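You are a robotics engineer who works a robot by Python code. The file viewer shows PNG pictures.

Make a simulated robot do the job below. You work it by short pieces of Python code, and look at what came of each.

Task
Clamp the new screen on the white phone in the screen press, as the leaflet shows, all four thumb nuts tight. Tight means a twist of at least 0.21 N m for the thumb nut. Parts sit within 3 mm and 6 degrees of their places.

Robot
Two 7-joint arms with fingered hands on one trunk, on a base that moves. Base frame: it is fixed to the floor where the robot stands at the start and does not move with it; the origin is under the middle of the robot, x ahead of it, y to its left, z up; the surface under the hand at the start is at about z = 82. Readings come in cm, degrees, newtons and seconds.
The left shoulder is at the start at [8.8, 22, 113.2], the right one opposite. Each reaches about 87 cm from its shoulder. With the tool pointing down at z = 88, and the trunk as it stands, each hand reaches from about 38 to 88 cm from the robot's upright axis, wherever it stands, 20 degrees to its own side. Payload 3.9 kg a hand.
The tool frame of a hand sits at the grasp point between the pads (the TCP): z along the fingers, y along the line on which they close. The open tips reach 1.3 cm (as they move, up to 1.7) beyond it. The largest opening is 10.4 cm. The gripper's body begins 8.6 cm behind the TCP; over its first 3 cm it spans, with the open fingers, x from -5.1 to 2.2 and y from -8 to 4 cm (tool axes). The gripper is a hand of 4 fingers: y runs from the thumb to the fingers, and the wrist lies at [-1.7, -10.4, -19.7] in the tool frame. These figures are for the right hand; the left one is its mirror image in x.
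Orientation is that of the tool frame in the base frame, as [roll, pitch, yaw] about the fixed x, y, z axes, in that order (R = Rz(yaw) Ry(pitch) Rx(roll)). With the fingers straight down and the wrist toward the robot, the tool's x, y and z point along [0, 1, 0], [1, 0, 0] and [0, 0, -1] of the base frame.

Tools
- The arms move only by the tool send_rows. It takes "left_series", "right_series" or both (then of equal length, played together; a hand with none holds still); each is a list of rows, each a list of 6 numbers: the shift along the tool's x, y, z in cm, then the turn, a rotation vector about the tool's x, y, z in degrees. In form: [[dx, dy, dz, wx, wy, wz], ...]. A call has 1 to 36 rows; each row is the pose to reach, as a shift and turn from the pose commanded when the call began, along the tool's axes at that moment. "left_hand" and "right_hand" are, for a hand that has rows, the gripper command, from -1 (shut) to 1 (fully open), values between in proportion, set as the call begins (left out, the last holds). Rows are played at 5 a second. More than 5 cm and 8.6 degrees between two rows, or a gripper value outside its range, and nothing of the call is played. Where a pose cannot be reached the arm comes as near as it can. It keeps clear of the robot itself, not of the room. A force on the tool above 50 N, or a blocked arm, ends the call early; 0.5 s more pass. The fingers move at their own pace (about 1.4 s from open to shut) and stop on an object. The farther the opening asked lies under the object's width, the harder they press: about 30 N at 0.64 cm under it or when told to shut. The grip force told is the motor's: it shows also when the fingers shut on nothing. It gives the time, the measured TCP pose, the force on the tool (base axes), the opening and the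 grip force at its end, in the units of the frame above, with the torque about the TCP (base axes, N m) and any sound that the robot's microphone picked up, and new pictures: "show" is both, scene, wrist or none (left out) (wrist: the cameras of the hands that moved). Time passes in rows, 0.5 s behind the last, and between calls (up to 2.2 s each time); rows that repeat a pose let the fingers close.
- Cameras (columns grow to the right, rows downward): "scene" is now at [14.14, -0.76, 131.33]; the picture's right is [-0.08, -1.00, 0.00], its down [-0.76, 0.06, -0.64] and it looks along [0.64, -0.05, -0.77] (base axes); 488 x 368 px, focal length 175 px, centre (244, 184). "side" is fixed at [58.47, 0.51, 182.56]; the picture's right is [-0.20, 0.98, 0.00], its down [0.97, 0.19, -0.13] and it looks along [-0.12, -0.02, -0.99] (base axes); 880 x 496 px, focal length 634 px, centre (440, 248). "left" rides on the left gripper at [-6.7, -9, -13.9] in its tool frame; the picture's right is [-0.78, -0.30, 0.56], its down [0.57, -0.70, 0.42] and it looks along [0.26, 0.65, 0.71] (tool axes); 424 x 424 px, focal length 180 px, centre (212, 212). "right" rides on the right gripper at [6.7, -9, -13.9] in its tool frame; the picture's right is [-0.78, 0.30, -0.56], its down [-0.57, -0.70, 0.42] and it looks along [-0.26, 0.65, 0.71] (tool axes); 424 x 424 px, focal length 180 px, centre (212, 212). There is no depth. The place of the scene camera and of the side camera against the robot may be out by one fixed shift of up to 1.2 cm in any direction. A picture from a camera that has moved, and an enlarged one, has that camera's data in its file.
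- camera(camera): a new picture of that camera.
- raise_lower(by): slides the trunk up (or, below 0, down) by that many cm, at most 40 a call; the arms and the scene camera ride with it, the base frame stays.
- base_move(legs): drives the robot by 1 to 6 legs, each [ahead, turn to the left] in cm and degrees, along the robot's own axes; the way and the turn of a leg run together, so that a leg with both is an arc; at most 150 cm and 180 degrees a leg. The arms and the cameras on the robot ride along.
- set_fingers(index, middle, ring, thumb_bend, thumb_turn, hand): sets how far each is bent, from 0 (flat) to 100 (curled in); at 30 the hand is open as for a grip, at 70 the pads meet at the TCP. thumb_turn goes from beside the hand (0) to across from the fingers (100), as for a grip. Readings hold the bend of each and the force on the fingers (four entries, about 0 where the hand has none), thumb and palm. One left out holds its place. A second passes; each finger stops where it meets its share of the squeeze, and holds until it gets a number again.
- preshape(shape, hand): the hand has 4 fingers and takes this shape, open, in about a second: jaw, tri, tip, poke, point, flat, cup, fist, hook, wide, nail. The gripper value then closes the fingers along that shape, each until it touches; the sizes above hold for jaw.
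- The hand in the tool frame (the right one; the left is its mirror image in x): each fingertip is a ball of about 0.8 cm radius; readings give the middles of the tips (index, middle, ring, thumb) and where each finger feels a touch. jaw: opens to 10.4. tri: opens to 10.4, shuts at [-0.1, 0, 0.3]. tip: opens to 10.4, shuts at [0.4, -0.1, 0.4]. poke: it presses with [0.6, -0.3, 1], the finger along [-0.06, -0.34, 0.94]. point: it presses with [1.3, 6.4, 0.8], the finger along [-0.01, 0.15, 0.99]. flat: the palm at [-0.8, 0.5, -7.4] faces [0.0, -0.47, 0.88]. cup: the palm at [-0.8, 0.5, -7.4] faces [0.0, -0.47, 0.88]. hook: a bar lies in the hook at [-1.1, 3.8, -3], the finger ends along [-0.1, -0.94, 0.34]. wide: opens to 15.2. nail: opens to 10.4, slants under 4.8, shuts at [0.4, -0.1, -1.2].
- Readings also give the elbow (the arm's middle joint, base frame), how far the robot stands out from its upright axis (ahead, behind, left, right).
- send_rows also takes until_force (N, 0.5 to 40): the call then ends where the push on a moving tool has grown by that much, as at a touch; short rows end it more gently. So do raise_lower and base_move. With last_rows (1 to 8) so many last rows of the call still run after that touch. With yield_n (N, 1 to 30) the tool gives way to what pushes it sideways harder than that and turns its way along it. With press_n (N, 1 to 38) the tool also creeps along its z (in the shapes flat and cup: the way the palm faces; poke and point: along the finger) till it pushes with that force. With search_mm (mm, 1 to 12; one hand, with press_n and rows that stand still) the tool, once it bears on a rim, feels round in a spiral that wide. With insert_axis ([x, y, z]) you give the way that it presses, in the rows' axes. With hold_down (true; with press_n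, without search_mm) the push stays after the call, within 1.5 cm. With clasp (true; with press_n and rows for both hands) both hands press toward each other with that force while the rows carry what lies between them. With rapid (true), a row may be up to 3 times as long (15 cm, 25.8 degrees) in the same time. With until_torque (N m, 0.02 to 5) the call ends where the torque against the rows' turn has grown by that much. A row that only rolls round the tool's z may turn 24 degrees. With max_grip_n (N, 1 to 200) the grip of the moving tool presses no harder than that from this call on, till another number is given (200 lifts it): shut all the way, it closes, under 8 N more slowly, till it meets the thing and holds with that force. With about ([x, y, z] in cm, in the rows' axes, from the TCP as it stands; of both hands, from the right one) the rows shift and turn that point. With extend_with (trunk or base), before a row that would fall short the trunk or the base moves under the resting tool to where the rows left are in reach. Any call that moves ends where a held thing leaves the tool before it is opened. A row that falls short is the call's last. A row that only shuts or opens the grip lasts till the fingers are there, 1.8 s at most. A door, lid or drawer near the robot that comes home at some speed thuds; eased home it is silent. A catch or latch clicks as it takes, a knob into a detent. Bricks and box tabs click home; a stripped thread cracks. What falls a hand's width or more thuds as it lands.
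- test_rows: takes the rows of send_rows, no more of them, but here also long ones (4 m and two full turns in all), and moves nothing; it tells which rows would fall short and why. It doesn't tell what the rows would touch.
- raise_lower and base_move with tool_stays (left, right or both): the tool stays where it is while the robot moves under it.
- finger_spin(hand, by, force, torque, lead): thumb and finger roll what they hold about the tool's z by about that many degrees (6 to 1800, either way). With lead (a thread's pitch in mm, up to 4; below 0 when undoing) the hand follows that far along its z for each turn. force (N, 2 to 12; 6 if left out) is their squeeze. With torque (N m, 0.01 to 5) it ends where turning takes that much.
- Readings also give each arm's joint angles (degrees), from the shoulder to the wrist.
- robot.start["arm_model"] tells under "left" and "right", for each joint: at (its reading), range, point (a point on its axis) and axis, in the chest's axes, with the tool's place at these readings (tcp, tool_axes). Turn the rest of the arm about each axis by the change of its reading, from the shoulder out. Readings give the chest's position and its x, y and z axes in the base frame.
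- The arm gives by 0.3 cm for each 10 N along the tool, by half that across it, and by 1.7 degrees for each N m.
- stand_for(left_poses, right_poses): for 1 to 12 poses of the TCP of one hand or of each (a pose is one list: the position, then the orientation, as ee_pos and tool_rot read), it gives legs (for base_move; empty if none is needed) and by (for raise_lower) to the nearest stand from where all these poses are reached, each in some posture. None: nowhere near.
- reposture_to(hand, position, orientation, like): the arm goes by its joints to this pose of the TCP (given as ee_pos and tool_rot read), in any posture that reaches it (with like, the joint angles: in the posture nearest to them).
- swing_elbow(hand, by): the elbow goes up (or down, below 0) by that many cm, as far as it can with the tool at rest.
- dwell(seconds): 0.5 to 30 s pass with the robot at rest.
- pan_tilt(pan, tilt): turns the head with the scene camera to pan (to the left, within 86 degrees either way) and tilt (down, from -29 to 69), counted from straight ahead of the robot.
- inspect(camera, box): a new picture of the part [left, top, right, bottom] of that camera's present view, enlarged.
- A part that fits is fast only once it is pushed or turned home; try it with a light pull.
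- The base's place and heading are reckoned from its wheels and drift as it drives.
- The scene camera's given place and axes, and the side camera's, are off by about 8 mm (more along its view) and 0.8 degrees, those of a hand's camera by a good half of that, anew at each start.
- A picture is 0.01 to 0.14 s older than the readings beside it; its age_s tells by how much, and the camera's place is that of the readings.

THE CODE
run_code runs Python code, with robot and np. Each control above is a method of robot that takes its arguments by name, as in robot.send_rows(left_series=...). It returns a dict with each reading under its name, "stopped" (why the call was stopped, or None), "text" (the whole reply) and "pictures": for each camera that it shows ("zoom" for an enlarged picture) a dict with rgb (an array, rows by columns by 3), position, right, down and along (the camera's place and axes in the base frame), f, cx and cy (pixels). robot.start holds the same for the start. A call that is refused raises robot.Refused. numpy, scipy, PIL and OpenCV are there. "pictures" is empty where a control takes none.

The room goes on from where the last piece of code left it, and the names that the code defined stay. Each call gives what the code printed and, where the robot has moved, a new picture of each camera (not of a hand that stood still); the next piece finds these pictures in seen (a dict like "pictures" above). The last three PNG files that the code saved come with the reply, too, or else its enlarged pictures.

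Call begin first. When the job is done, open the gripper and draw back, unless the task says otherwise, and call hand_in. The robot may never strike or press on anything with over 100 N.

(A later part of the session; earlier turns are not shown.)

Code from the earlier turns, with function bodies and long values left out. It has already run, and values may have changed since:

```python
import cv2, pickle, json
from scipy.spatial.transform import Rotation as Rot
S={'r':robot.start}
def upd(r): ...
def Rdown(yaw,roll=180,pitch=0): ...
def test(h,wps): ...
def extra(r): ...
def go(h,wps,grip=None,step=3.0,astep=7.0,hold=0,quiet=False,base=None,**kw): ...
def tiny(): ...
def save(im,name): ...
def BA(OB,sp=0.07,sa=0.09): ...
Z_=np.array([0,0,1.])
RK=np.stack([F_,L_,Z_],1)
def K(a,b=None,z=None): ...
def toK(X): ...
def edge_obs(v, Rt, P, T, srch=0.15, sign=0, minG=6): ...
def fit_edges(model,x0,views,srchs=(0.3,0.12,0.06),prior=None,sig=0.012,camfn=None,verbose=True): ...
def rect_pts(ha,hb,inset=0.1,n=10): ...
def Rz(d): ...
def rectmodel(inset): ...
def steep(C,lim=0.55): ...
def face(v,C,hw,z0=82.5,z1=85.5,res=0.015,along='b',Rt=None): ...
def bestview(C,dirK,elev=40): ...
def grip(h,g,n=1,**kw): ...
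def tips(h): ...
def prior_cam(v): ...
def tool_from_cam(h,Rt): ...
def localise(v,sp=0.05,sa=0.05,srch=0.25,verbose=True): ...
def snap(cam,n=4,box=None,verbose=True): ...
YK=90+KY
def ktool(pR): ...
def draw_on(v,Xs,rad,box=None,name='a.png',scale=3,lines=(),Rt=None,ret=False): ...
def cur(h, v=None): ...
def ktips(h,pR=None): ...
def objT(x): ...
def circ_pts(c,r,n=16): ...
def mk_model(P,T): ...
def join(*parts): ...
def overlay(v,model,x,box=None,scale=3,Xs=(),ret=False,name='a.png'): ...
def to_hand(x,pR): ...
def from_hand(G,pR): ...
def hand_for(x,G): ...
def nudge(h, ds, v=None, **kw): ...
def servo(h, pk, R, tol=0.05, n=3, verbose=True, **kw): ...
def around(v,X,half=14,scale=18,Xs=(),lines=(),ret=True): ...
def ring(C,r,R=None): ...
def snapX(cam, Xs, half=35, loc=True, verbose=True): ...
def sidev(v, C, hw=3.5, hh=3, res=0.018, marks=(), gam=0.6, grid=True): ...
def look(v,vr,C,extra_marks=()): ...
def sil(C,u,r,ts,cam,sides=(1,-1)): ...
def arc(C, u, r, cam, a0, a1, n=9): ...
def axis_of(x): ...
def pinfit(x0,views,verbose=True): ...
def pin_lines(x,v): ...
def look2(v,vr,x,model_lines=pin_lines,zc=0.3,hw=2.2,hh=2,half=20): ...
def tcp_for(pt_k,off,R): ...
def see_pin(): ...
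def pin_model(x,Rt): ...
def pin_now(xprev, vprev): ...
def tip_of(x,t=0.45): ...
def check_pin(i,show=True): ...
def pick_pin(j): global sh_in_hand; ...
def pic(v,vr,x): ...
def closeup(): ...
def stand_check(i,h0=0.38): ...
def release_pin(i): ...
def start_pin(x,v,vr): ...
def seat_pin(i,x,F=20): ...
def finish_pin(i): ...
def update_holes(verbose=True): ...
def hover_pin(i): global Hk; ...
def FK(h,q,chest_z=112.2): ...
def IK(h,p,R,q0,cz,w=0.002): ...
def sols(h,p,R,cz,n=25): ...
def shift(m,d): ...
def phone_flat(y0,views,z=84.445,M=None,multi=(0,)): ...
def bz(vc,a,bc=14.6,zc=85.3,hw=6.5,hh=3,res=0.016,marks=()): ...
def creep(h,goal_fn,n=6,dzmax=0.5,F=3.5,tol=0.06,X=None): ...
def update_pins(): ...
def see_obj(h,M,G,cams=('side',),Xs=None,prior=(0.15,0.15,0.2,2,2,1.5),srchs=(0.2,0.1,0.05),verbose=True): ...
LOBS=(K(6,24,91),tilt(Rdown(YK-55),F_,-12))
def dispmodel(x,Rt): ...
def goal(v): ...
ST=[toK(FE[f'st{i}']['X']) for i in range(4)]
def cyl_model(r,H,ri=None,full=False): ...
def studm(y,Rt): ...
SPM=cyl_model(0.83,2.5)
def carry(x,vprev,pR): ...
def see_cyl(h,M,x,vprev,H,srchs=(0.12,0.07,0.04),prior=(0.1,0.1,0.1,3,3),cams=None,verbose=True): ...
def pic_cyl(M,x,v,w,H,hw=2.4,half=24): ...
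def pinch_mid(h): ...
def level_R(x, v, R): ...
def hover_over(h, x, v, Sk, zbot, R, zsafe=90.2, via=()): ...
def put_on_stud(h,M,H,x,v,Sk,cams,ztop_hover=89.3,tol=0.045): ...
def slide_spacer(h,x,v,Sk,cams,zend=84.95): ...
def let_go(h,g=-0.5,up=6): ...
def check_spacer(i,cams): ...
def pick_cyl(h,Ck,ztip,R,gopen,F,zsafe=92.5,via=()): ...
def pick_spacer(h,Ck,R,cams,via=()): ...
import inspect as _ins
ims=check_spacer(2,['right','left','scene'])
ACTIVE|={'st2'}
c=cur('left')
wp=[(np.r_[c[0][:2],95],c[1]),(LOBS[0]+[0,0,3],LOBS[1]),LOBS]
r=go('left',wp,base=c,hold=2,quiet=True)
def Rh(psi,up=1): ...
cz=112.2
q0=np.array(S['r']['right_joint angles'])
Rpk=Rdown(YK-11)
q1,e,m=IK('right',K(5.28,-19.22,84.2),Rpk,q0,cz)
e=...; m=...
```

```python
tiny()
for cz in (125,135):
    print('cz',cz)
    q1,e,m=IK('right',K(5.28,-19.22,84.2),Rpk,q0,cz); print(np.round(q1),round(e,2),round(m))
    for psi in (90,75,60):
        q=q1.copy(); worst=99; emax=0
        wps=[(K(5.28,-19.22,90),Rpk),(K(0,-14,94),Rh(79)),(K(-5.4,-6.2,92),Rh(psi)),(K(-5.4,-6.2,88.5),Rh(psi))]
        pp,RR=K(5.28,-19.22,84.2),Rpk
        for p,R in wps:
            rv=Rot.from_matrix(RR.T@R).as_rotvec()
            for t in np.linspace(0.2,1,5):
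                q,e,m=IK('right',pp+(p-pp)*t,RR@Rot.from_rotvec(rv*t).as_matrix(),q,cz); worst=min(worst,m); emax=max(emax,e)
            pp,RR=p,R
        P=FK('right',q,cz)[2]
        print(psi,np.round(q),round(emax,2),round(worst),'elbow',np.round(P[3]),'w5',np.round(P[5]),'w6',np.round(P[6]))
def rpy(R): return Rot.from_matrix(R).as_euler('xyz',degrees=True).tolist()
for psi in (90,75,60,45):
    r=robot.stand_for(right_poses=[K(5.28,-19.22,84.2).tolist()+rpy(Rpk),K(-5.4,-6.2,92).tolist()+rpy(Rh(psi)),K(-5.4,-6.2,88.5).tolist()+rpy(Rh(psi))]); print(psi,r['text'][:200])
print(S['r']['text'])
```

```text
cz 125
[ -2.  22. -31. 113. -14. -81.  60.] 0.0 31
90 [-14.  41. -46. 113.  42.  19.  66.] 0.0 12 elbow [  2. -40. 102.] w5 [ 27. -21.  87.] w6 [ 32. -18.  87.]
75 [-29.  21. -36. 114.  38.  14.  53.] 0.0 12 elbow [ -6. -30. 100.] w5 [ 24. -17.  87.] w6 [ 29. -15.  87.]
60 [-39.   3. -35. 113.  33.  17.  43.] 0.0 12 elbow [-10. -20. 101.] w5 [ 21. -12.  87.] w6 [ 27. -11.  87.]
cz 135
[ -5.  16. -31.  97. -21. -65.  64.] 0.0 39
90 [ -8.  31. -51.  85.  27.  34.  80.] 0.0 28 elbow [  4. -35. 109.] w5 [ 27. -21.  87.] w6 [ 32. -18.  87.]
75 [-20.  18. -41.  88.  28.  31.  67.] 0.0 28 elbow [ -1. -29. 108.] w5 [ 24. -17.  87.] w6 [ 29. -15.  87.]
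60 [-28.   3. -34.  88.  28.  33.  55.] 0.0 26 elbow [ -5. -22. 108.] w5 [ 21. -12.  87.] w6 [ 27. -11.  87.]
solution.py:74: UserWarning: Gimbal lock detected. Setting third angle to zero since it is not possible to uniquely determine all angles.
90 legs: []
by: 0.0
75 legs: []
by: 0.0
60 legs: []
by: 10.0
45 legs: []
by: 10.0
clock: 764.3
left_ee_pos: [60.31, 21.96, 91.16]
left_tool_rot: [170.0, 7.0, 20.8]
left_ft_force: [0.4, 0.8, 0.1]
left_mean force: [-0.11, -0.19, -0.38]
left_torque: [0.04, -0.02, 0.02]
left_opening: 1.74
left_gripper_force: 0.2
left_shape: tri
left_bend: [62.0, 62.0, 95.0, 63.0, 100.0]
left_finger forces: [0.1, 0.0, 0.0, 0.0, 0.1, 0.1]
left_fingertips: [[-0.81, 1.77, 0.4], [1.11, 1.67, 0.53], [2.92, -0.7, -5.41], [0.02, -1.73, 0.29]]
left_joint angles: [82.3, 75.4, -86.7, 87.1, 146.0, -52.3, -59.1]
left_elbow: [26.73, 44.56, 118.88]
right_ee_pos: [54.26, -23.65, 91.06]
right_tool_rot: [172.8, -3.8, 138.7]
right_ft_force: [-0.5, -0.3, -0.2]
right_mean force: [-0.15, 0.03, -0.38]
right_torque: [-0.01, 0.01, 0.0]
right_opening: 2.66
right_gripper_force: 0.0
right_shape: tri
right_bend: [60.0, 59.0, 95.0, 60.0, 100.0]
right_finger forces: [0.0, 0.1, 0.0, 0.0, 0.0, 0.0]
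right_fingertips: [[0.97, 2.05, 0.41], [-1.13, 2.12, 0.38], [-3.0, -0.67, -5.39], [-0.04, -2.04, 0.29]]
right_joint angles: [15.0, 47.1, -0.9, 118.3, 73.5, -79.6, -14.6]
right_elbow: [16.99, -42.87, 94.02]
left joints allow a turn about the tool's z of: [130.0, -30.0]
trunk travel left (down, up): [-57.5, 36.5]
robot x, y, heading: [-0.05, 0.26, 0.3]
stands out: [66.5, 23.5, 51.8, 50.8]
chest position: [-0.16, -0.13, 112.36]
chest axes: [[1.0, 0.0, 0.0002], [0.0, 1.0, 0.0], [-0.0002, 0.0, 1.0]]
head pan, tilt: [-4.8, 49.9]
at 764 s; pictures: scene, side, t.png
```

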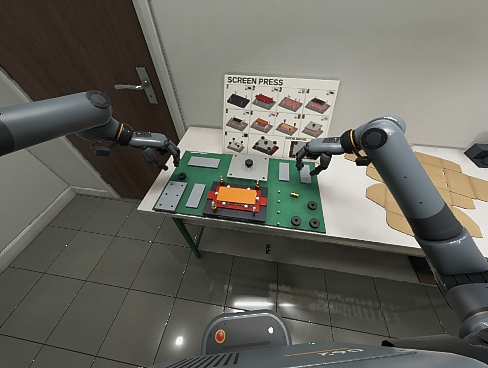

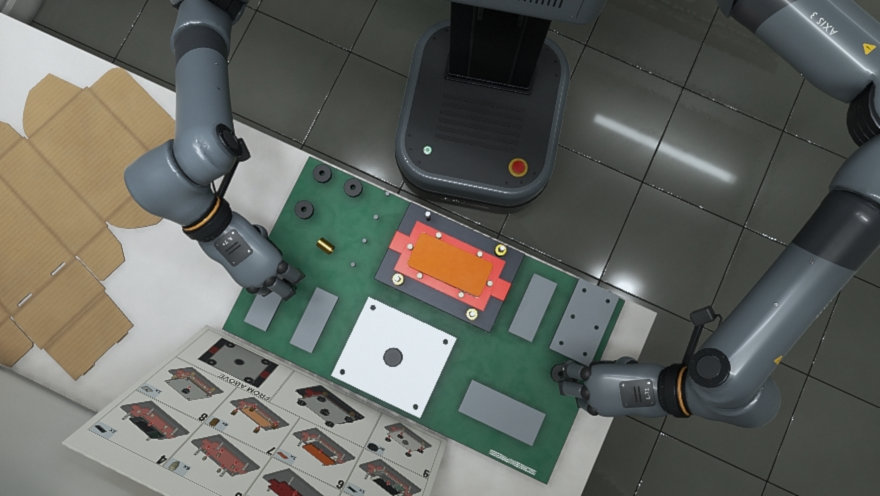

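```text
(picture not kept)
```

```python
tiny()
import warnings; warnings.filterwarnings('ignore')
r=upd(robot.raise_lower(by=17,tool_stays='both')); print(r['stopped'],r['chest position'],r['right_ee_pos'],r['left_ee_pos'],r['right_joint angles'],r['left_joint angles'])
for psi in (80,70,60,50):
    print(psi,test('right',[(K(5.28,-19.22,90),Rpk),(K(5.28,-19.22,84.2),Rpk),(K(5.28,-19.22,90),Rpk),(K(0,-14,94),Rh(79)),(K(-5.4,-6.2,92),Rh(psi)),(K(-5.4,-6.2,88),Rh(psi))])[:330].replace('\n',' | '))
```

```text
None [-0.01, 0.03, 128.88] [54.3, -23.55, 90.95] [60.39, 21.9, 90.99] [6.5, 39.5, -10.7, 106.1, 65.3, -64.0, -29.7] [66.6, 60.9, -86.4, 71.9, 148.2, -46.0, -75.2]
80 every row is in reach | right fingertips at the last pose, as now bent (base frame): [[44.3, -5.2, 89.0], [44.3, -5.2, 87.0], [39.4, -9.3, 85.1], [40.4, -3.6, 88.1]]
70 every row is in reach | right fingertips at the last pose, as now bent (base frame): [[44.2, -5.5, 89.0], [44.2, -5.5, 87.0], [38.7, -8.8, 85.1], [40.7, -3.3, 88.1]]
60 every row is in reach | right fingertips at the last pose, as now bent (base frame): [[44.0, -5.8, 89.0], [44.0, -5.8, 87.0], [38.0, -8.1, 85.1], [40.9, -3.0, 88.1]]
50 every row is in reach | right fingertips at the last pose, as now bent (base frame): [[43.8, -6.1, 89.0], [43.8, -6.1, 87.0], [37.5, -7.3, 85.1], [41.2, -2.8, 88.1]]
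at 767 s; pictures: scene, side, t.png
```

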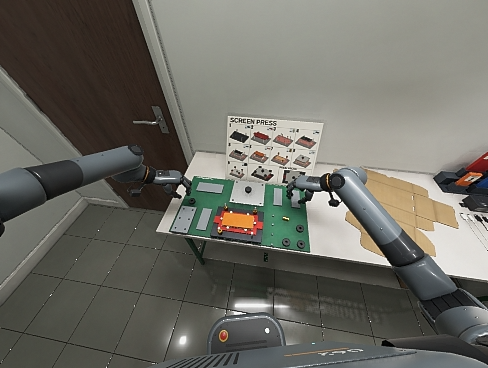

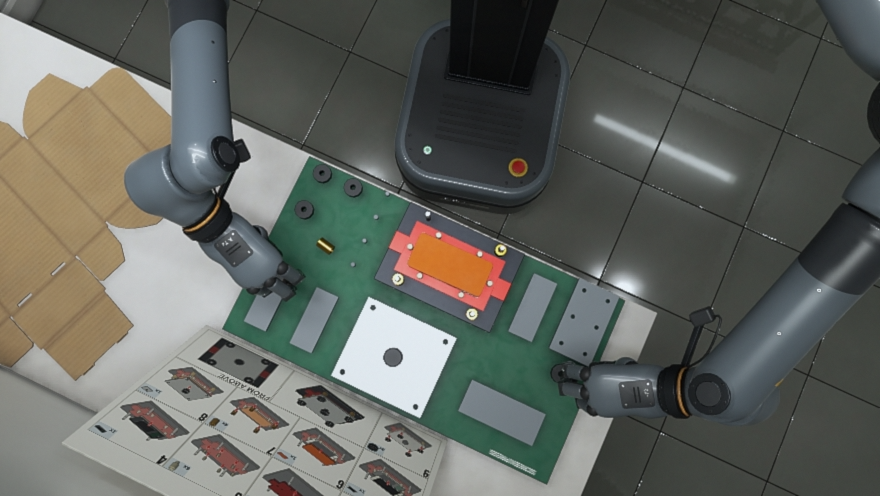

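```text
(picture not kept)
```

```python
tiny()
def ly_axis(x):
    az,el=np.radians(x[3:5]); return RK@np.array([np.cos(el)*np.cos(az),np.cos(el)*np.sin(az),np.sin(el)])
def LYM(x,Rt,r=0.83,H=2.5,ri=0.44):
    C=K(x[:3]); u=ly_axis(x); cam=Rt[1]
    if (cam-C)@u<0: u=-u
    B=C-H/2*u
    parts=[sil(B,u,r,np.linspace(0.15,H-0.15,10),cam),arc(B,u,r,cam,-75,75,14),arc(B+H*u,u,r,cam,105,255,12)]
    d=(cam-C)/np.linalg.norm(cam-C)
    if d@u>0.3: parts.append(arc(B+H*u,u,ri,cam,-170,170,10))
    return join(*parts)
mlines=lambda M,x,v:[np.array([p-0.025*t,p+0.025*t]) for p,t in zip(*M(x,v['Rt'])[:2])]
def pic_any(M,x,vs,hw=2.4,n=320):
    out=[]
    for w in vs:
        C=K(x[:3]); half=int(np.ceil(hw/np.linalg.norm(C-w['Rt'][1])*w['full']['f']))
        out.append(cv2.resize(around(w,C,half=half,scale=max(4,n//(2*half)),lines=mlines(M,x,w)),(n,n)))
    return np.hstack(out)
c=cur('right')
wp=[(K(8,-20,93),Rdown(YK+20)),(K(5.28,-19.22,88),Rpk)]
print(test('right',wp)[:100])
r=go('right',wp,base=c,grip=-0.4,hold=2,quiet=True); print(r['stopped'],r['right_joint angles'])
xl=np.array([5.28,-19.22,83.67,79,0.])
vs=[snapX(c_,[K(xl[:3])]) for c_ in ('right','scene','left','side')]
xl,info=fit_edges(LYM,xl,vs,srchs=(0.25,0.1,0.05),prior=[0.2,0.2,0.03,8,0.5])
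save(pic_any(LYM,xl,vs),'t.png')
```

```text
every row is in reach
right fingertips at the last pose, as now bent (base frame): [[51.8, -19.9, 87
None [-4.6, 13.7, -26.6, 112.8, -19.0, -79.8, 53.1]
  loc right: n=9 med=0.004 max=0.112 shift [ 0.02  -0.028  0.01  -0.061  0.05   0.058]
  loc scene: n=17 med=0.012 max=0.042 shift [-0.012  0.023 -0.001  0.007  0.005  0.012]
  loc left: n=13 med=0.012 max=0.039 shift [-0.056 -0.043  0.054  0.086 -0.014 -0.053]
fit [  5.295 -19.218  83.614  79.025  -0.273] n 176 inl 0.72 med 0.014
at 770 s; pictures: scene, right, side, t.png
```

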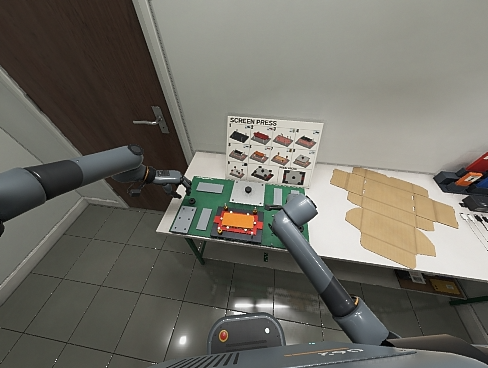

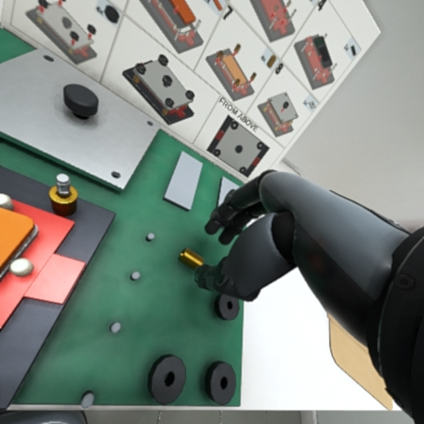

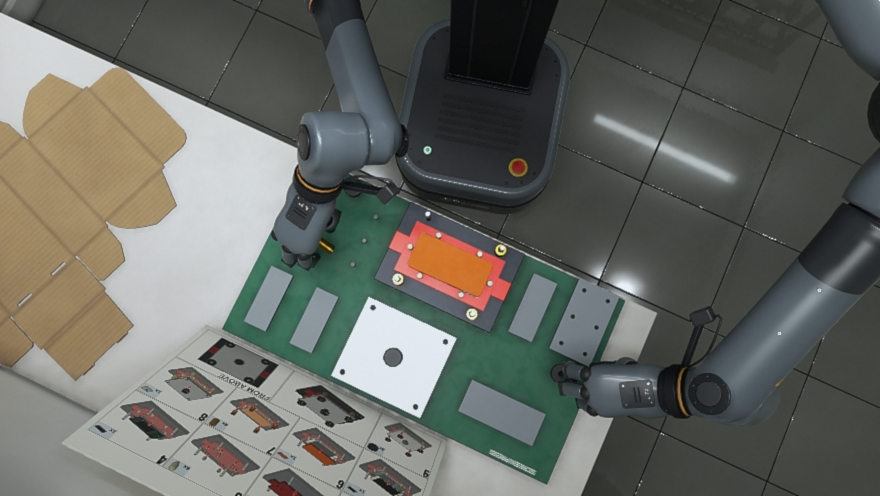

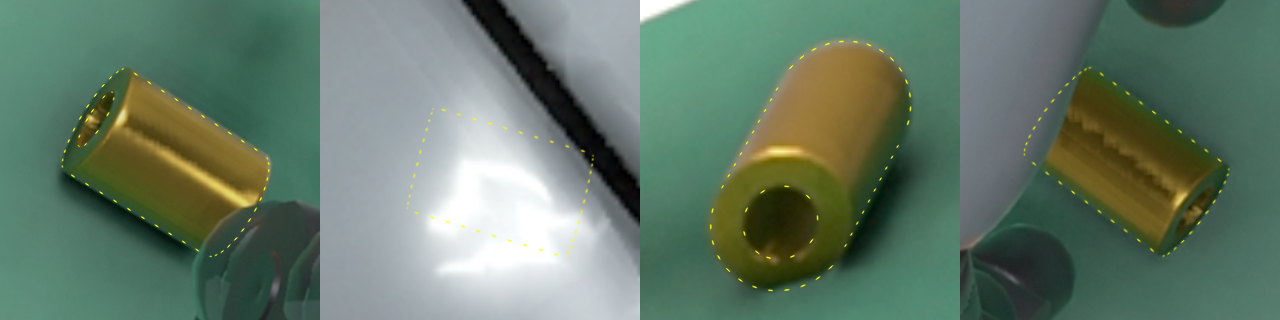

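```python
tiny()
c=cur('right')
PSI=60
wp=[(K(5.28,-19.22,90),Rpk),(K(0,-14,95),Rh(75)),(K(-5.4,-6.2,93),Rh(PSI))]
print(test('right',wp)[:100])
r=go('right',wp,base=c,hold=2,step=2.0,astep=5,quiet=True); print(r['stopped'],r['right_joint angles'],r['right_elbow'])
v=snapX('right',[K(ST[3])]); print(ktool(v['tool']), v['loc'])
w=snapX('left',[K(ST[3])])
save(np.hstack([around(v,K(ST[3])+[0,0,1],half=40,scale=5),around(w,K(ST[3])+[0,0,1],half=40,scale=5)]),'t.png')
```

```text
every row is in reach
right fingertips at the last pose, as now bent (base frame): [[44.3, -6.1, 93.
None [-38.0, 5.3, -34.9, 114.9, 42.0, 16.9, 35.8] [-9.52, -21.98, 104.92]
  loc right: n=2 med=0.001 max=0.002 shift [-0.014 -0.078  0.044  0.045 -0.018  0.001]
(array([-5.219, -6.297, 92.98 ]), array([ 87.606, -23.614, -23.438])) {'th2': 0.002, 'P6': 0.001}
  loc left: n=12 med=0.013 max=0.032 shift [ 0.017  0.015  0.104  0.026 -0.054 -0.037]
at 776 s; pictures: scene, right, side, t.png
```

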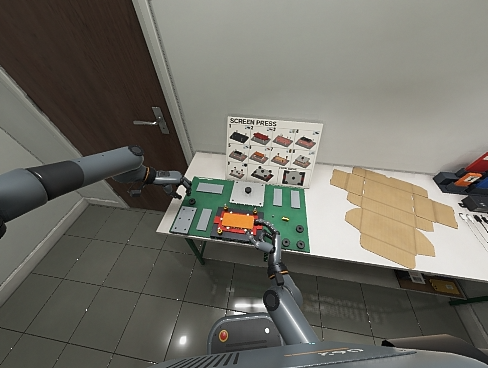

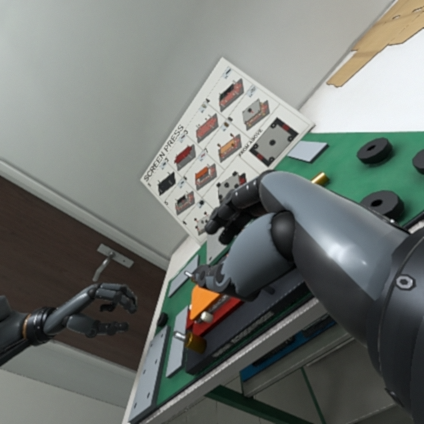

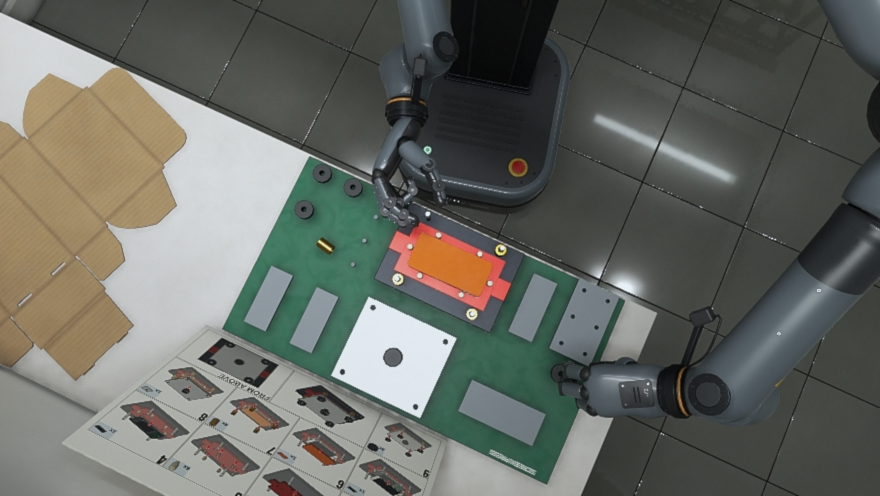

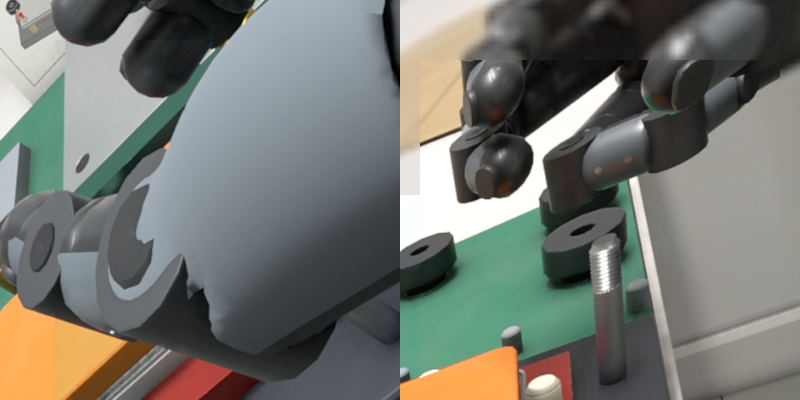

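```python
tiny()
c=cur('right')
tg=toK(K(xl[0],xl[1],83.8)-Rpk@pinch_mid('right'))
wp=[(K(0,-14,95),Rh(75)),(K(5.28,-19.22,90),Rpk),(K(tg+[0,0,2.4]),Rpk)]
print(test('right',wp)[:100])
r=go('right',wp,base=c,hold=3,step=2.0,astep=5,quiet=True); print(r['stopped'],r['right_joint angles'],r['right_opening'],tips('right'))
v=snapX('right',[K(xl[:3])]); d=tg-toK(v['tool'][0]); print(d,Rot.from_matrix(v['tool'][1]@Rpk.T).as_rotvec(degrees=True))
r=nudge('right',[[d[0],d[1],-0.3],[d[0],d[1],d[2]+0.3]],step=0.3,until_force=2.5,hold=1,quiet=True); print(r['stopped'])
for k in range(4):
    v=snapX('right',[K(xl[:3])],verbose=False); d=tg+[0,0,0.1]-toK(v['tool'][0]); print(d,r['right_ft_force'])
    if np.abs(d[:2]).max()<0.06 and abs(d[2])<0.1: break
    r=nudge('right',[d*[0.6,0.6,0.7]],step=0.1,until_force=2.0,hold=1,quiet=True); print(r['stopped'])
print(ktips('right',v['tool']))
w=snapX('left',[K(xl[:3])])
save(pic_any(LYM,xl,[v,w],hw=3.2,n=450),'t.png')
```

```text
every row is in reach
right fingertips at the last pose, as now bent (base frame): [[52.1, -19.8, 86
None [-4.6, 14.3, -27.2, 109.4, -19.1, -76.5, 55.0] 3.14 [[ 0.85  2.43  0.39]
 [-1.12  2.33  0.44]
 [-3.   -0.67 -5.39]
 [-0.02 -2.48  0.34]]
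  loc right: n=7 med=0.003 max=0.007 shift [ 0.026 -0.009  0.075 -0.041  0.049 -0.025]
[-0.174  0.067 -2.262] [-0.017  0.014 -0.031]
None
[ 0.084 -0.091 -0.427] [0.7, 0.7, 0.5]
None
[ 0.163 -0.041 -0.077] [0.6, 0.3, -0.4]
None
[ 0.083 -0.067  0.047] [0.3, -0.4, 0.5]
None
[-0.033  0.021 -0.035] [-0.4, 1.1, 0.6]
[[  7.793 -18.773  83.893]
 [  7.318 -20.687  83.845]
 [  4.017 -21.955  89.677]
 [  2.808 -18.686  83.946]]
  loc left: n=15 med=0.012 max=0.128 shift [ 0.008  0.013  0.095  0.037 -0.026 -0.004]
at 787 s; pictures: scene, right, side, t.png
```

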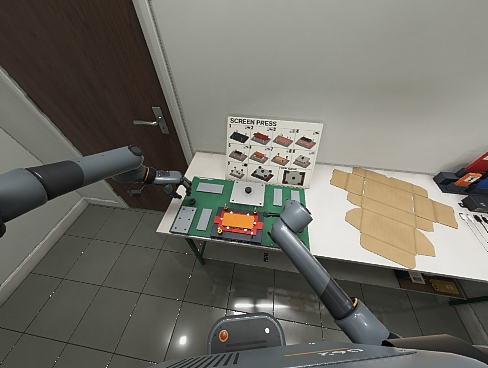

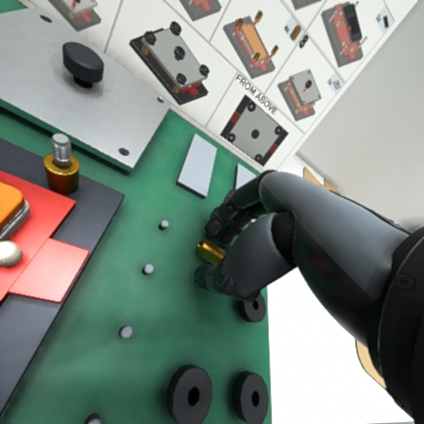

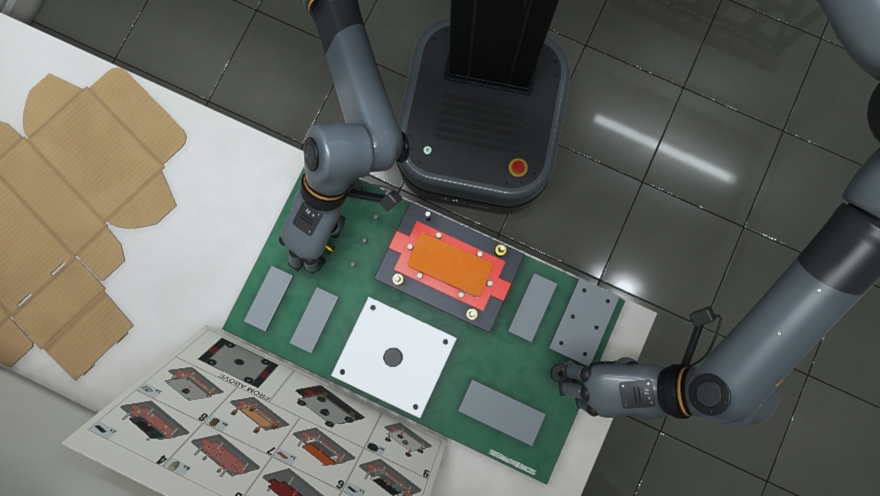

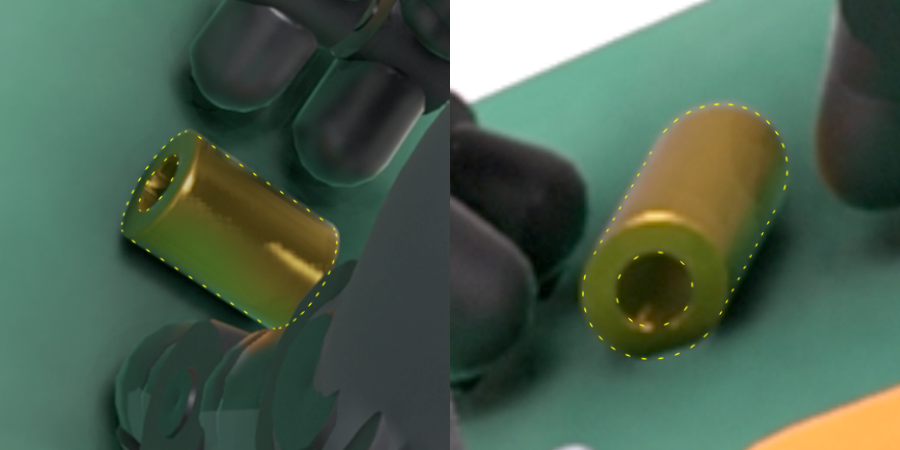

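```python
tiny()
r=nudge('right',[[0,0,-0.22]],step=0.05,until_force=2.0,hold=1,quiet=True); print(r['stopped'],r['right_ft_force'],r['right_finger forces'])
r=upd(robot.dwell(seconds=0.6)); print(r['right_mean force'],r['right_finger forces'])
v=snapX('right',[K(xl[:3])],verbose=False); print(ktips('right',v['tool']), tg-toK(v['tool'][0]))
```

```text
stopped in row 6 (right hand): the force on the tool changed by as much as was asked; the commanded pose now lies on the row's line, as far along as the tool got [0.2, -1.0, 0.9] [0.0, 0.0, 0.0, 0.1, 0.9, 0.1]
[-0.16, -0.14, 0.53] [0.0, 0.0, 0.1, 0.0, 0.5, 0.0]
[[  7.771 -18.73   83.698]
 [  7.296 -20.645  83.648]
 [  3.996 -21.916  89.481]
 [  2.785 -18.646  83.751]] [-0.011 -0.021  0.06 ]
at 789 s; pictures: scene, side, t.png
```

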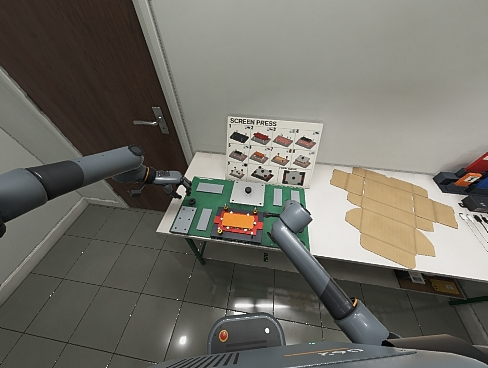

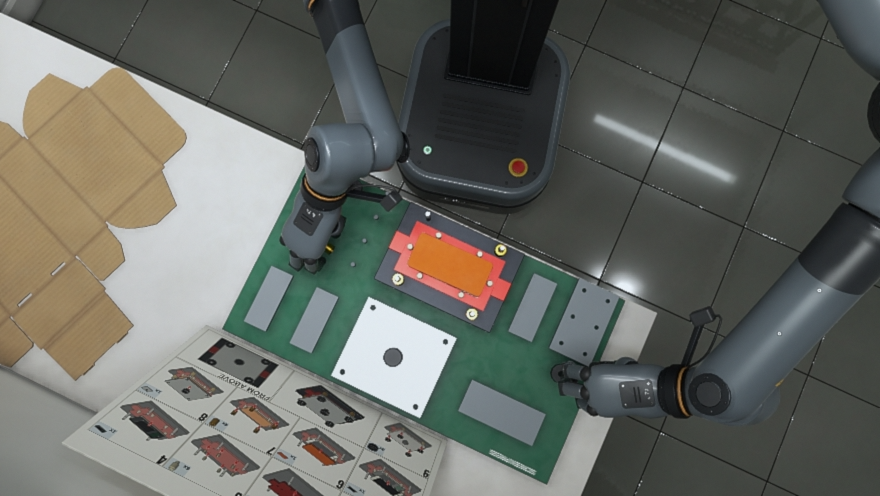

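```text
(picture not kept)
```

```python
tiny()
r=grip('right',-1,10,max_grip_n=6); print(r['stopped'],r['right_opening'],r['right_finger forces'],tips('right')[[0,1,3]].tolist(),r['right_mean force'])
def in_tool(x,v):
    p,R=v['tool']; return R.T@(K(x[:3])-p), R.T@ly_axis(x)
def see_ly(x,vprev,cams=('left',),prior=(0.12,0.12,0.12,4,4)):
    ct,ut=in_tool(x,vprev); p,R=cur('right'); C=p+R@ct
    v=snapX('right',[C],verbose=False); ws=[snapX(c_,[C],verbose=False) for c_ in cams]
    p,R=v['tool']; u=RK.T@(R@ut); x0=np.r_[toK(p+R@ct),np.degrees(np.arctan2(u[1],u[0])),np.degrees(np.arcsin(u[2]))]
    x,info=fit_edges(LYM,x0,[v]+ws,srchs=(0.2,0.1,0.05),prior=prior); print('   in tool',*in_tool(x,v))
    return x,v,ws
xl,v,ws=see_ly(xl,v)
ff=r['right_finger forces']
if min(ff[0],ff[1])>1 and ff[4]>2:
    r=nudge('right',[[0,0,0.35]],step=0.12,hold=4,quiet=True); print(r['right_finger forces'],r['right_opening'])
    xl,v,ws=see_ly(xl,v)
    r=upd(robot.dwell(seconds=4)); print(r['right_finger forces'],r['right_opening'])
    xl,v,ws=see_ly(xl,v)
save(pic_any(LYM,xl,[v]+ws,hw=3.0,n=450),'t.png')
```

```text
None 1.0 [2.2, 3.7, 0.1, 0.0, 6.7, 0.0] [[0.78, 1.33, 0.36], [-1.16, 1.11, 0.4], [0.08, -1.59, 0.32]] [-0.35, 0.32, 1.21]
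fit [  5.052 -19.207  83.619  73.684   0.031] n 63 inl 0.76 med 0.011
   in tool [-0.153 -0.135  0.499] [ 0.996  0.092 -0.001]
[2.2, 3.5, 0.1, 0.0, 5.6, 0.0] 0.99
fit [  5.066 -19.201  83.899  73.604   0.264] n 76 inl 0.68 med 0.012
   in tool [-0.153 -0.152  0.523] [ 0.996  0.093 -0.005]
[2.6, 3.1, 0.0, 0.0, 5.8, 0.0] 1.14
fit [  5.032 -19.18   83.928  73.471   2.713] n 75 inl 0.68 med 0.013
   in tool [-0.135 -0.187  0.487] [ 0.994  0.095 -0.047]
at 797 s; pictures: scene, right, side, t.png
```

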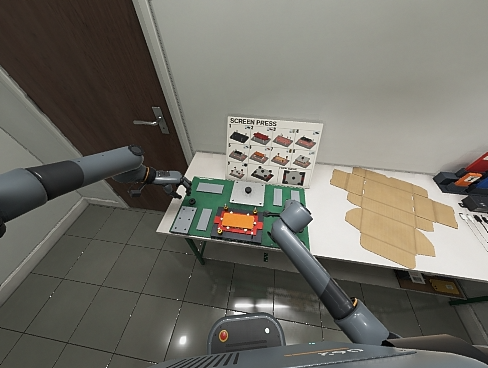

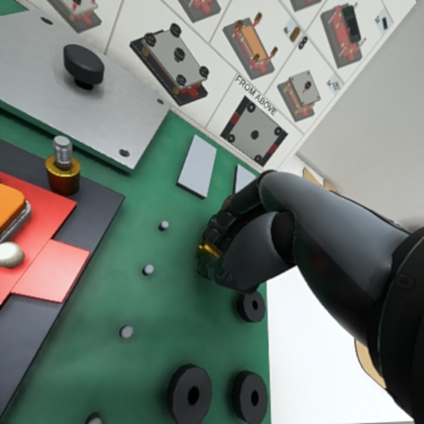

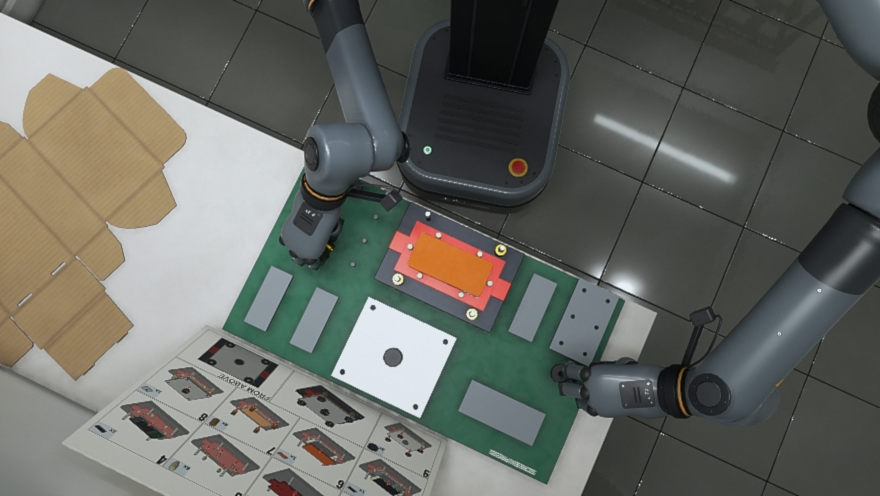

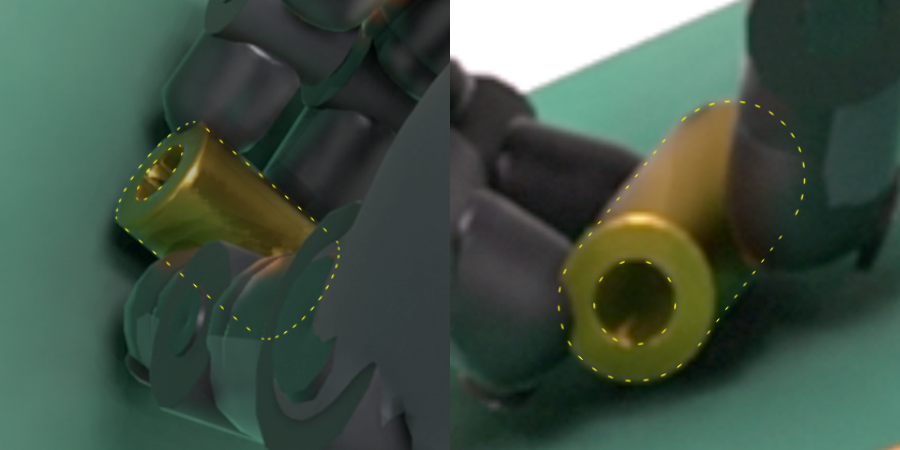

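```python
tiny()
for k in range(3):
    r=upd(robot.dwell(seconds=3)); print(r['right_finger forces'],r['right_opening'],tips('right')[[0,1,3]].tolist())
    xl,v,ws=see_ly(xl,v)
save(pic_any(LYM,xl,[v]+ws,hw=3.0,n=450),'t.png')
```

```text
[2.4, 3.7, 0.0, 0.0, 5.9, 0.1] 1.23 [[0.74, 1.31, 0.29], [-1.0, 1.05, 0.41], [0.07, -1.56, 0.38]]
fit [  5.017 -19.166  83.952  71.704   0.22 ] n 71 inl 0.73 med 0.011
   in tool [-0.125 -0.202  0.463] [ 0.992  0.126 -0.004]
[2.2, 3.7, 0.0, 0.1, 6.0, 0.0] 1.22 [[0.74, 1.31, 0.29], [-1.0, 1.05, 0.41], [-0.03, -1.61, 0.3]]
fit [  5.032 -19.201  83.958  73.309   0.35 ] n 74 inl 0.73 med 0.013
   in tool [-0.154 -0.184  0.458] [ 0.995  0.098 -0.006]
[2.9, 3.1, 0.0, 0.1, 5.9, 0.0] 1.16 [[0.78, 1.41, 0.26], [-1.0, 1.05, 0.41], [0.17, -1.54, 0.29]]
fit [  5.054 -19.141  83.936  70.631   2.318] n 74 inl 0.66 med 0.017
   in tool [-0.093 -0.172  0.479] [ 0.989  0.145 -0.041]
at 806 s; pictures: scene, side, t.png
```

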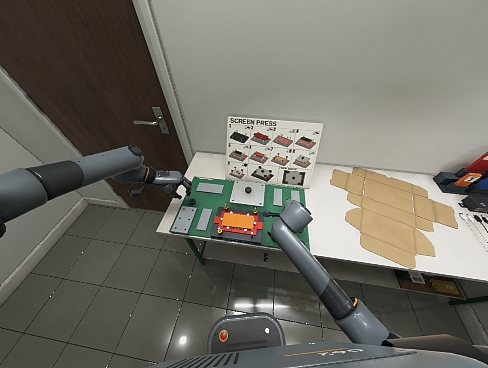

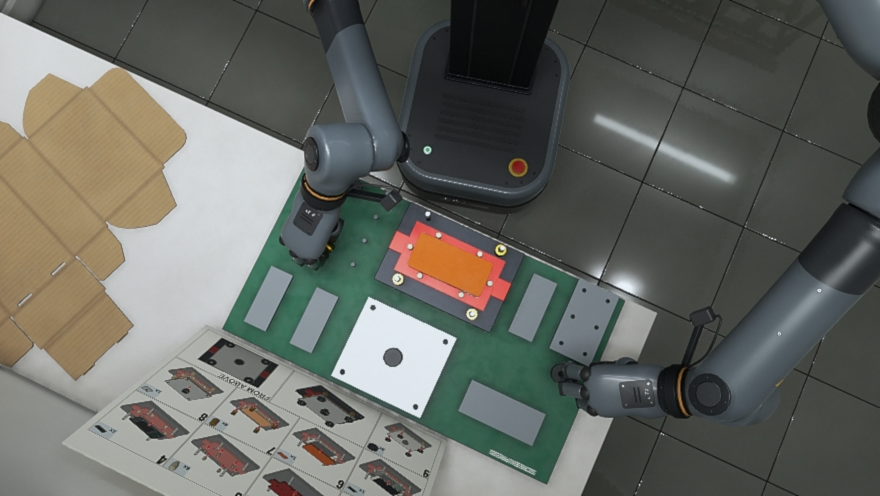

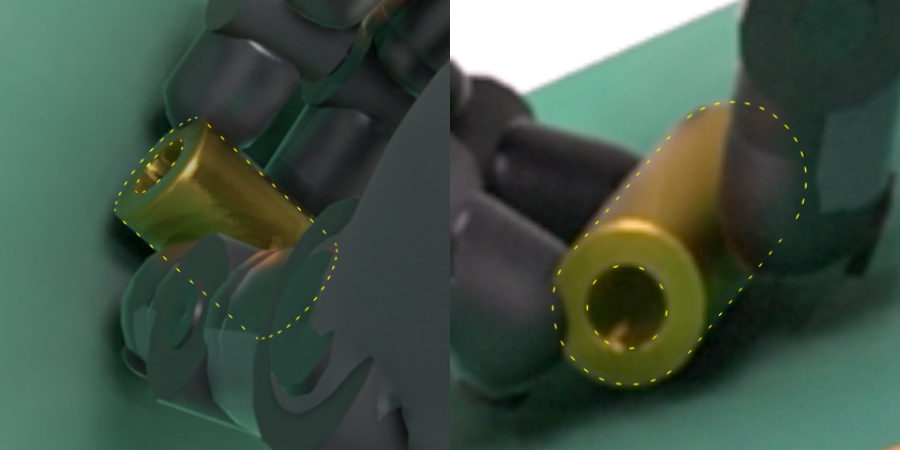

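```python
tiny()
ct=np.array([-0.125,-0.185,0.47]); ut=np.array([0.992,0.122,-0.016]); ut/=np.linalg.norm(ut)
def lev(R,ut):
    u=R@ut; ax=np.cross(u,Z_); s=np.linalg.norm(ax); return Rot.from_rotvec(ax/s*np.arcsin(s)).as_matrix()@R
Rf=lev(Rh(PSI),ut)
pf=K(ST[3][0],ST[3][1],90.2)-Rf@(ct-1.25*ut)
print(toK(pf))
c=cur('right')
wp=[(K(5.28,-19.22,89),Rpk),(K(0,-14,93.5),Rh(75)),(pf+[0,0,1],Rf),(pf,Rf)]
t=test('right',wp); print(t[:100]); assert t.startswith('every')
r=go('right',wp,base=c,hold=2,step=1.8,astep=5,quiet=True); print(r['stopped'],r['right_opening'],r['right_finger forces'],tips('right')[[0,1,3]].tolist()); extra(r)
ACTIVE-={'st3'}
v=snapX('right',[K(ST[3])+[0,0,2]]); p,R=v['tool']; u=RK.T@(R@ut)
x=np.r_[toK(p+R@(ct-1.25*ut)),np.degrees(u[:2]/u[2])]; print(x)
cams=['left','scene','side']
x,v,ws,x0=see_cyl('right',SPM,x,v,2.5,srchs=(0.25,0.1,0.05),cams=cams,prior=(0.15,0.15,0.15,4,4))
print(x-np.r_[ST[3][:2],0,0,0], x-x0)
save(pic_any(SPM,x,[v]+ws,hw=3,n=330),'t.png')
```

```text
[-5.485 -6.686 91.604]
every row is in reach
right fingertips at the last pose, as now bent (base frame): [[43.1, -5.8, 92.
None 1.04 [2.1, 4.1, 0.0, 0.0, 6.4, 0.0] [[0.78, 1.3, 0.43], [-1.0, 1.05, 0.41], [-0.01, -1.62, 0.33]]
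   >> right joints allow a turn about the tool's z of: [20.0, -240.0]
  loc right no features
[-5.546 -6.308 90.211 -0.065  0.168]
fit [-5.483 -6.385 90.168  1.017  0.855] n 126 inl 0.65 med 0.015
[-0.086 -0.189 90.168  1.017  0.855] [ 0.063 -0.077 -0.043  1.082  0.687]
at 813 s; pictures: scene, right, side, t.png
```

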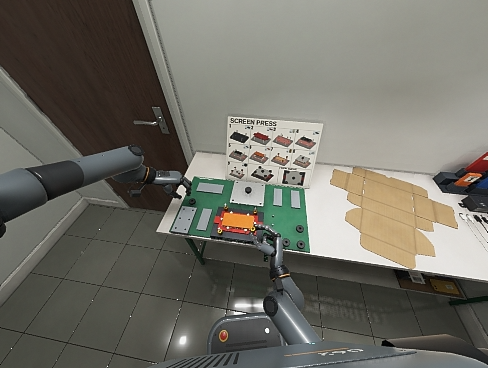

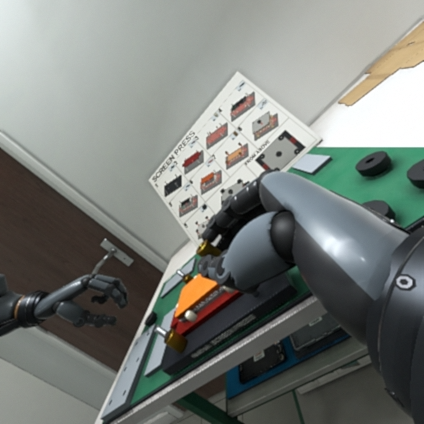

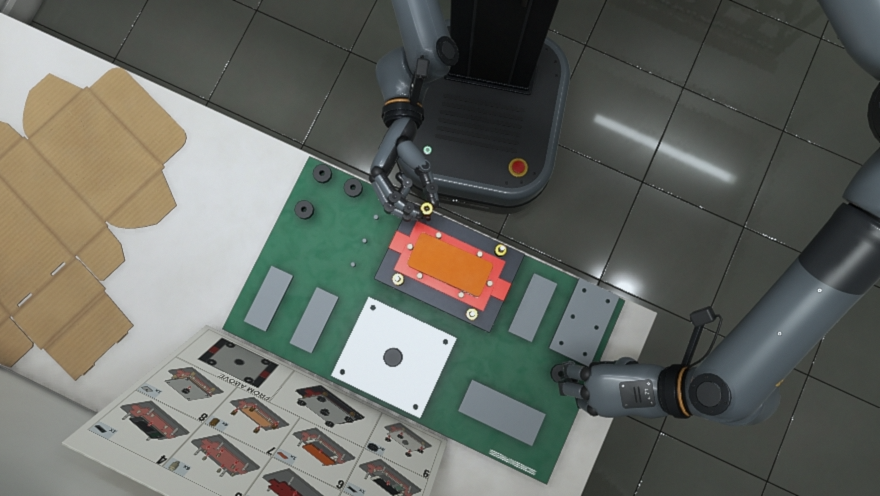

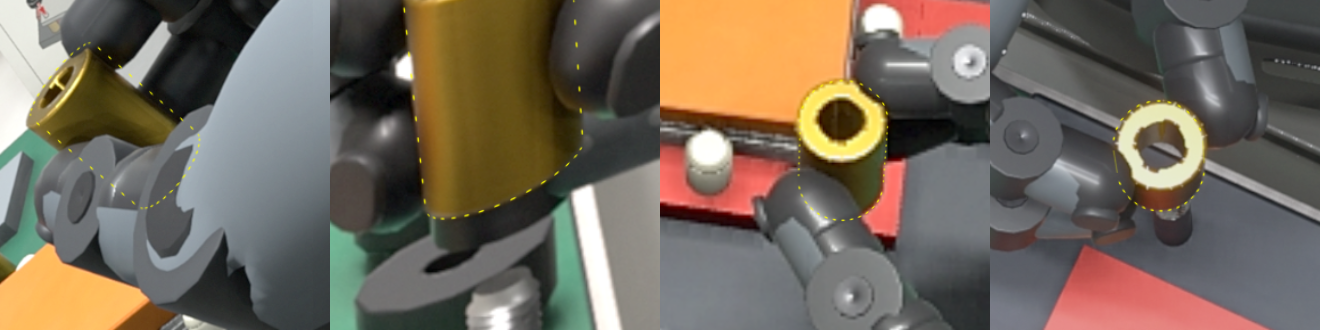

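```python
tiny()
def see_cyl_ext(h,M,x,vprev,H,cams,srchs=(0.15,0.08,0.04),prior=(0.1,0.1,0.1,3,3)):
    pR=cur(h); x0=carry(x,vprev,pR); C=K(x0[:3])+[0,0,H/2]
    ws=[snapX(c_,[C],verbose=False) for c_ in cams]
    xx,info=fit_edges(M,x0,ws,srchs=srchs,prior=prior,verbose=False)
    return xx,dict(tool=pR),ws,info
x,v,ws,info=see_cyl_ext('right',SPM,x,v,2.5,cams); print(x-np.r_[ST[3][:2],0,0,0],info)
for k in range(10):
    e=x[:2]-ST[3][:2]
    if np.hypot(*e)<0.05 and x[2]<89.42: break
    r=nudge('right',[[-0.6*e[0],-0.6*e[1],max(-0.35,min(0,89.3-x[2]))]],hold=1,quiet=True)
    x,v,ws,info=see_cyl_ext('right',SPM,x,v,2.5,cams); print('  ',x-np.r_[ST[3][:2],0,0,0],info['inl'],r['right_finger forces'])
save(pic_any(SPM,x,ws,hw=3,n=400),'t.png')
```

```text
[-0.084 -0.195 90.161  0.915  0.936] {'n': 105, 'inl': 0.6857142857142857, 'med': 0.011916787107872376, 'sd': array([0.004, 0.004, 0.004, 0.167, 0.167])}
   [-0.012  0.068 89.926  2.527  1.508] 0.6697247706422018 [2.4, 3.1, 0.0, 0.0, 5.5, 0.0]
   [ 0.019  0.059 89.475  2.77   1.335] 0.6792452830188679 [2.5, 3.1, 0.0, 0.1, 5.5, 0.0]
   [ 0.063 -0.047 89.432  2.07   1.227] 0.7075471698113207 [2.2, 3.3, 0.0, 0.1, 5.8, 0.1]
   [-0.043 -0.054 89.085  2.228  2.522] 0.7289719626168224 [2.4, 3.3, 0.1, 0.0, 5.7, 0.1]
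   [ 0.042  0.011 89.045 -1.528 -0.093] 0.6548672566371682 [2.6, 3.0, 0.0, 0.0, 5.9, 0.1]
at 816 s; pictures: scene, right, side, t.png
```

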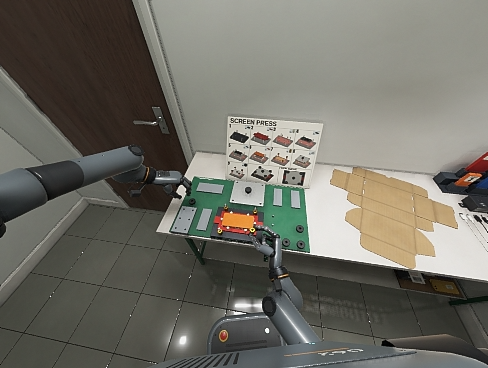

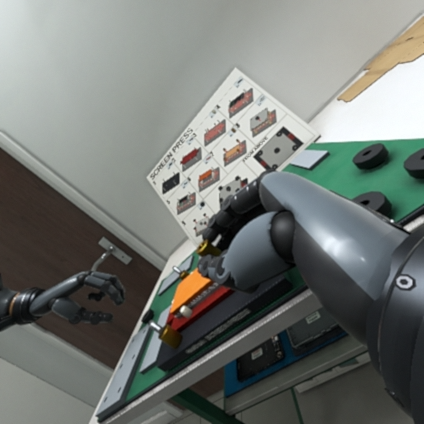

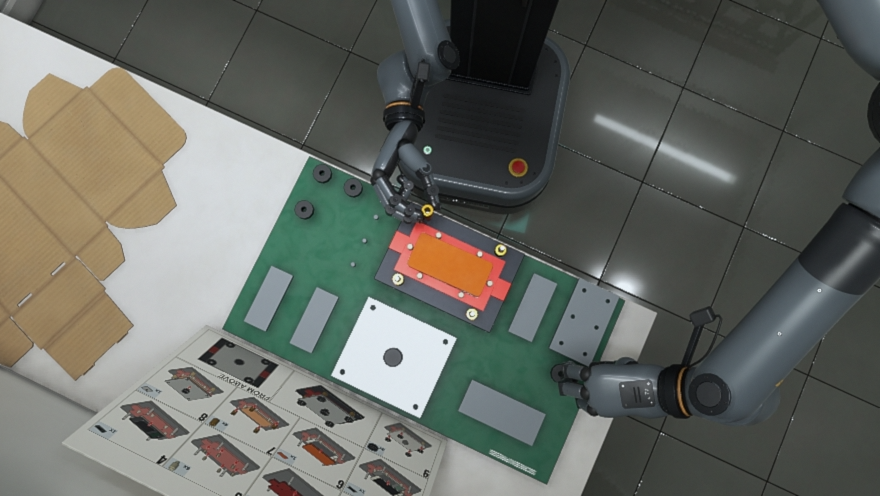

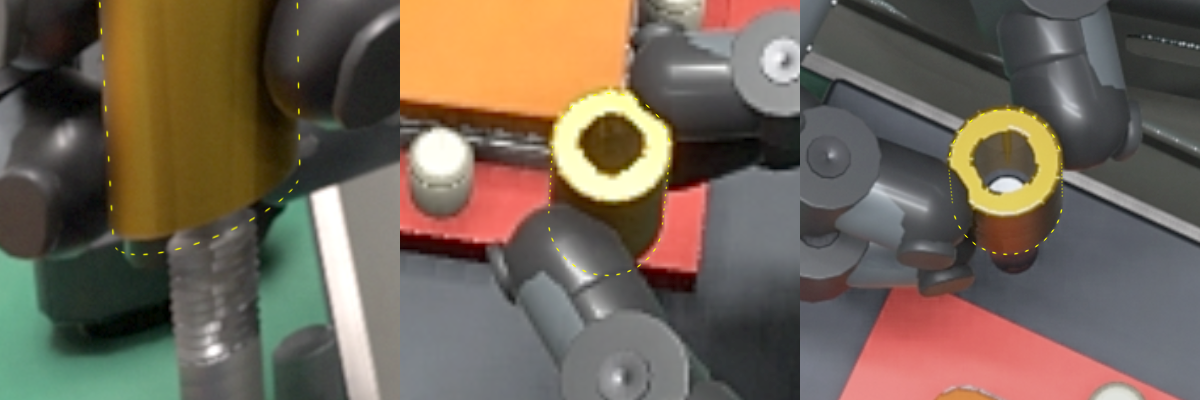

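```python
tiny()
x,v,ws,info=see_cyl_ext('right',SPM,x,v,2.5,cams,srchs=(0.3,0.12,0.05),prior=(0.1,0.1,0.25,3,3)); print(x-np.r_[ST[3][:2],0,0,0],info['inl'])
for dz in (0.6,0.6,0.55):
    e=x[:2]+np.radians(x[3:5])*min(1.0,max(0,89-x[2]))-ST[3][:2]
    r=nudge('right',[[-0.5*e[0],-0.5*e[1],-0.1],[-0.5*e[0],-0.5*e[1],-dz]],step=0.1,hold=1,until_force=2.5,quiet=True)
    x,v,ws,info=see_cyl_ext('right',SPM,x,v,2.5,cams,srchs=(0.3,0.12,0.05),prior=(0.1,0.1,0.25,3,3)); print('  ',x-np.r_[ST[3][:2],0,0,0],info['inl'],r['stopped'],r['right_ft_force'],r['right_finger forces'])
    if r['stopped']: break
w=snapX('left',[K(-6.5,-11,85),K(-5.4,-6.2,86)],verbose=False)
save(np.hstack([pic_any(SPM,x,ws,hw=3,n=330),cv2.resize(around(w,K(-6.5,-11,85.5),half=36,scale=5),(330,330))]),'t.png')
```

```text
[ 0.049  0.011 89.055 -1.8   -0.052] 0.6415094339622641
   [-0.045  0.049 88.536 -1.868 -0.158] 0.6880733944954128 None [-0.6, 0.0, 0.8] [2.7, 3.1, 0.1, 0.0, 5.9, 0.0]
   [-0.053  0.019 87.889  0.174  1.447] 0.7027027027027027 None [-0.4, 0.1, 0.4] [2.9, 3.7, 0.0, 0.0, 6.5, 0.1]
   [-0.003 -0.066 87.484  0.425  1.173] 0.631578947368421 None [0.2, -0.1, -0.3] [2.8, 3.7, 0.1, 0.0, 6.5, 0.1]
at 821 s; pictures: scene, right, side, t.png
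```

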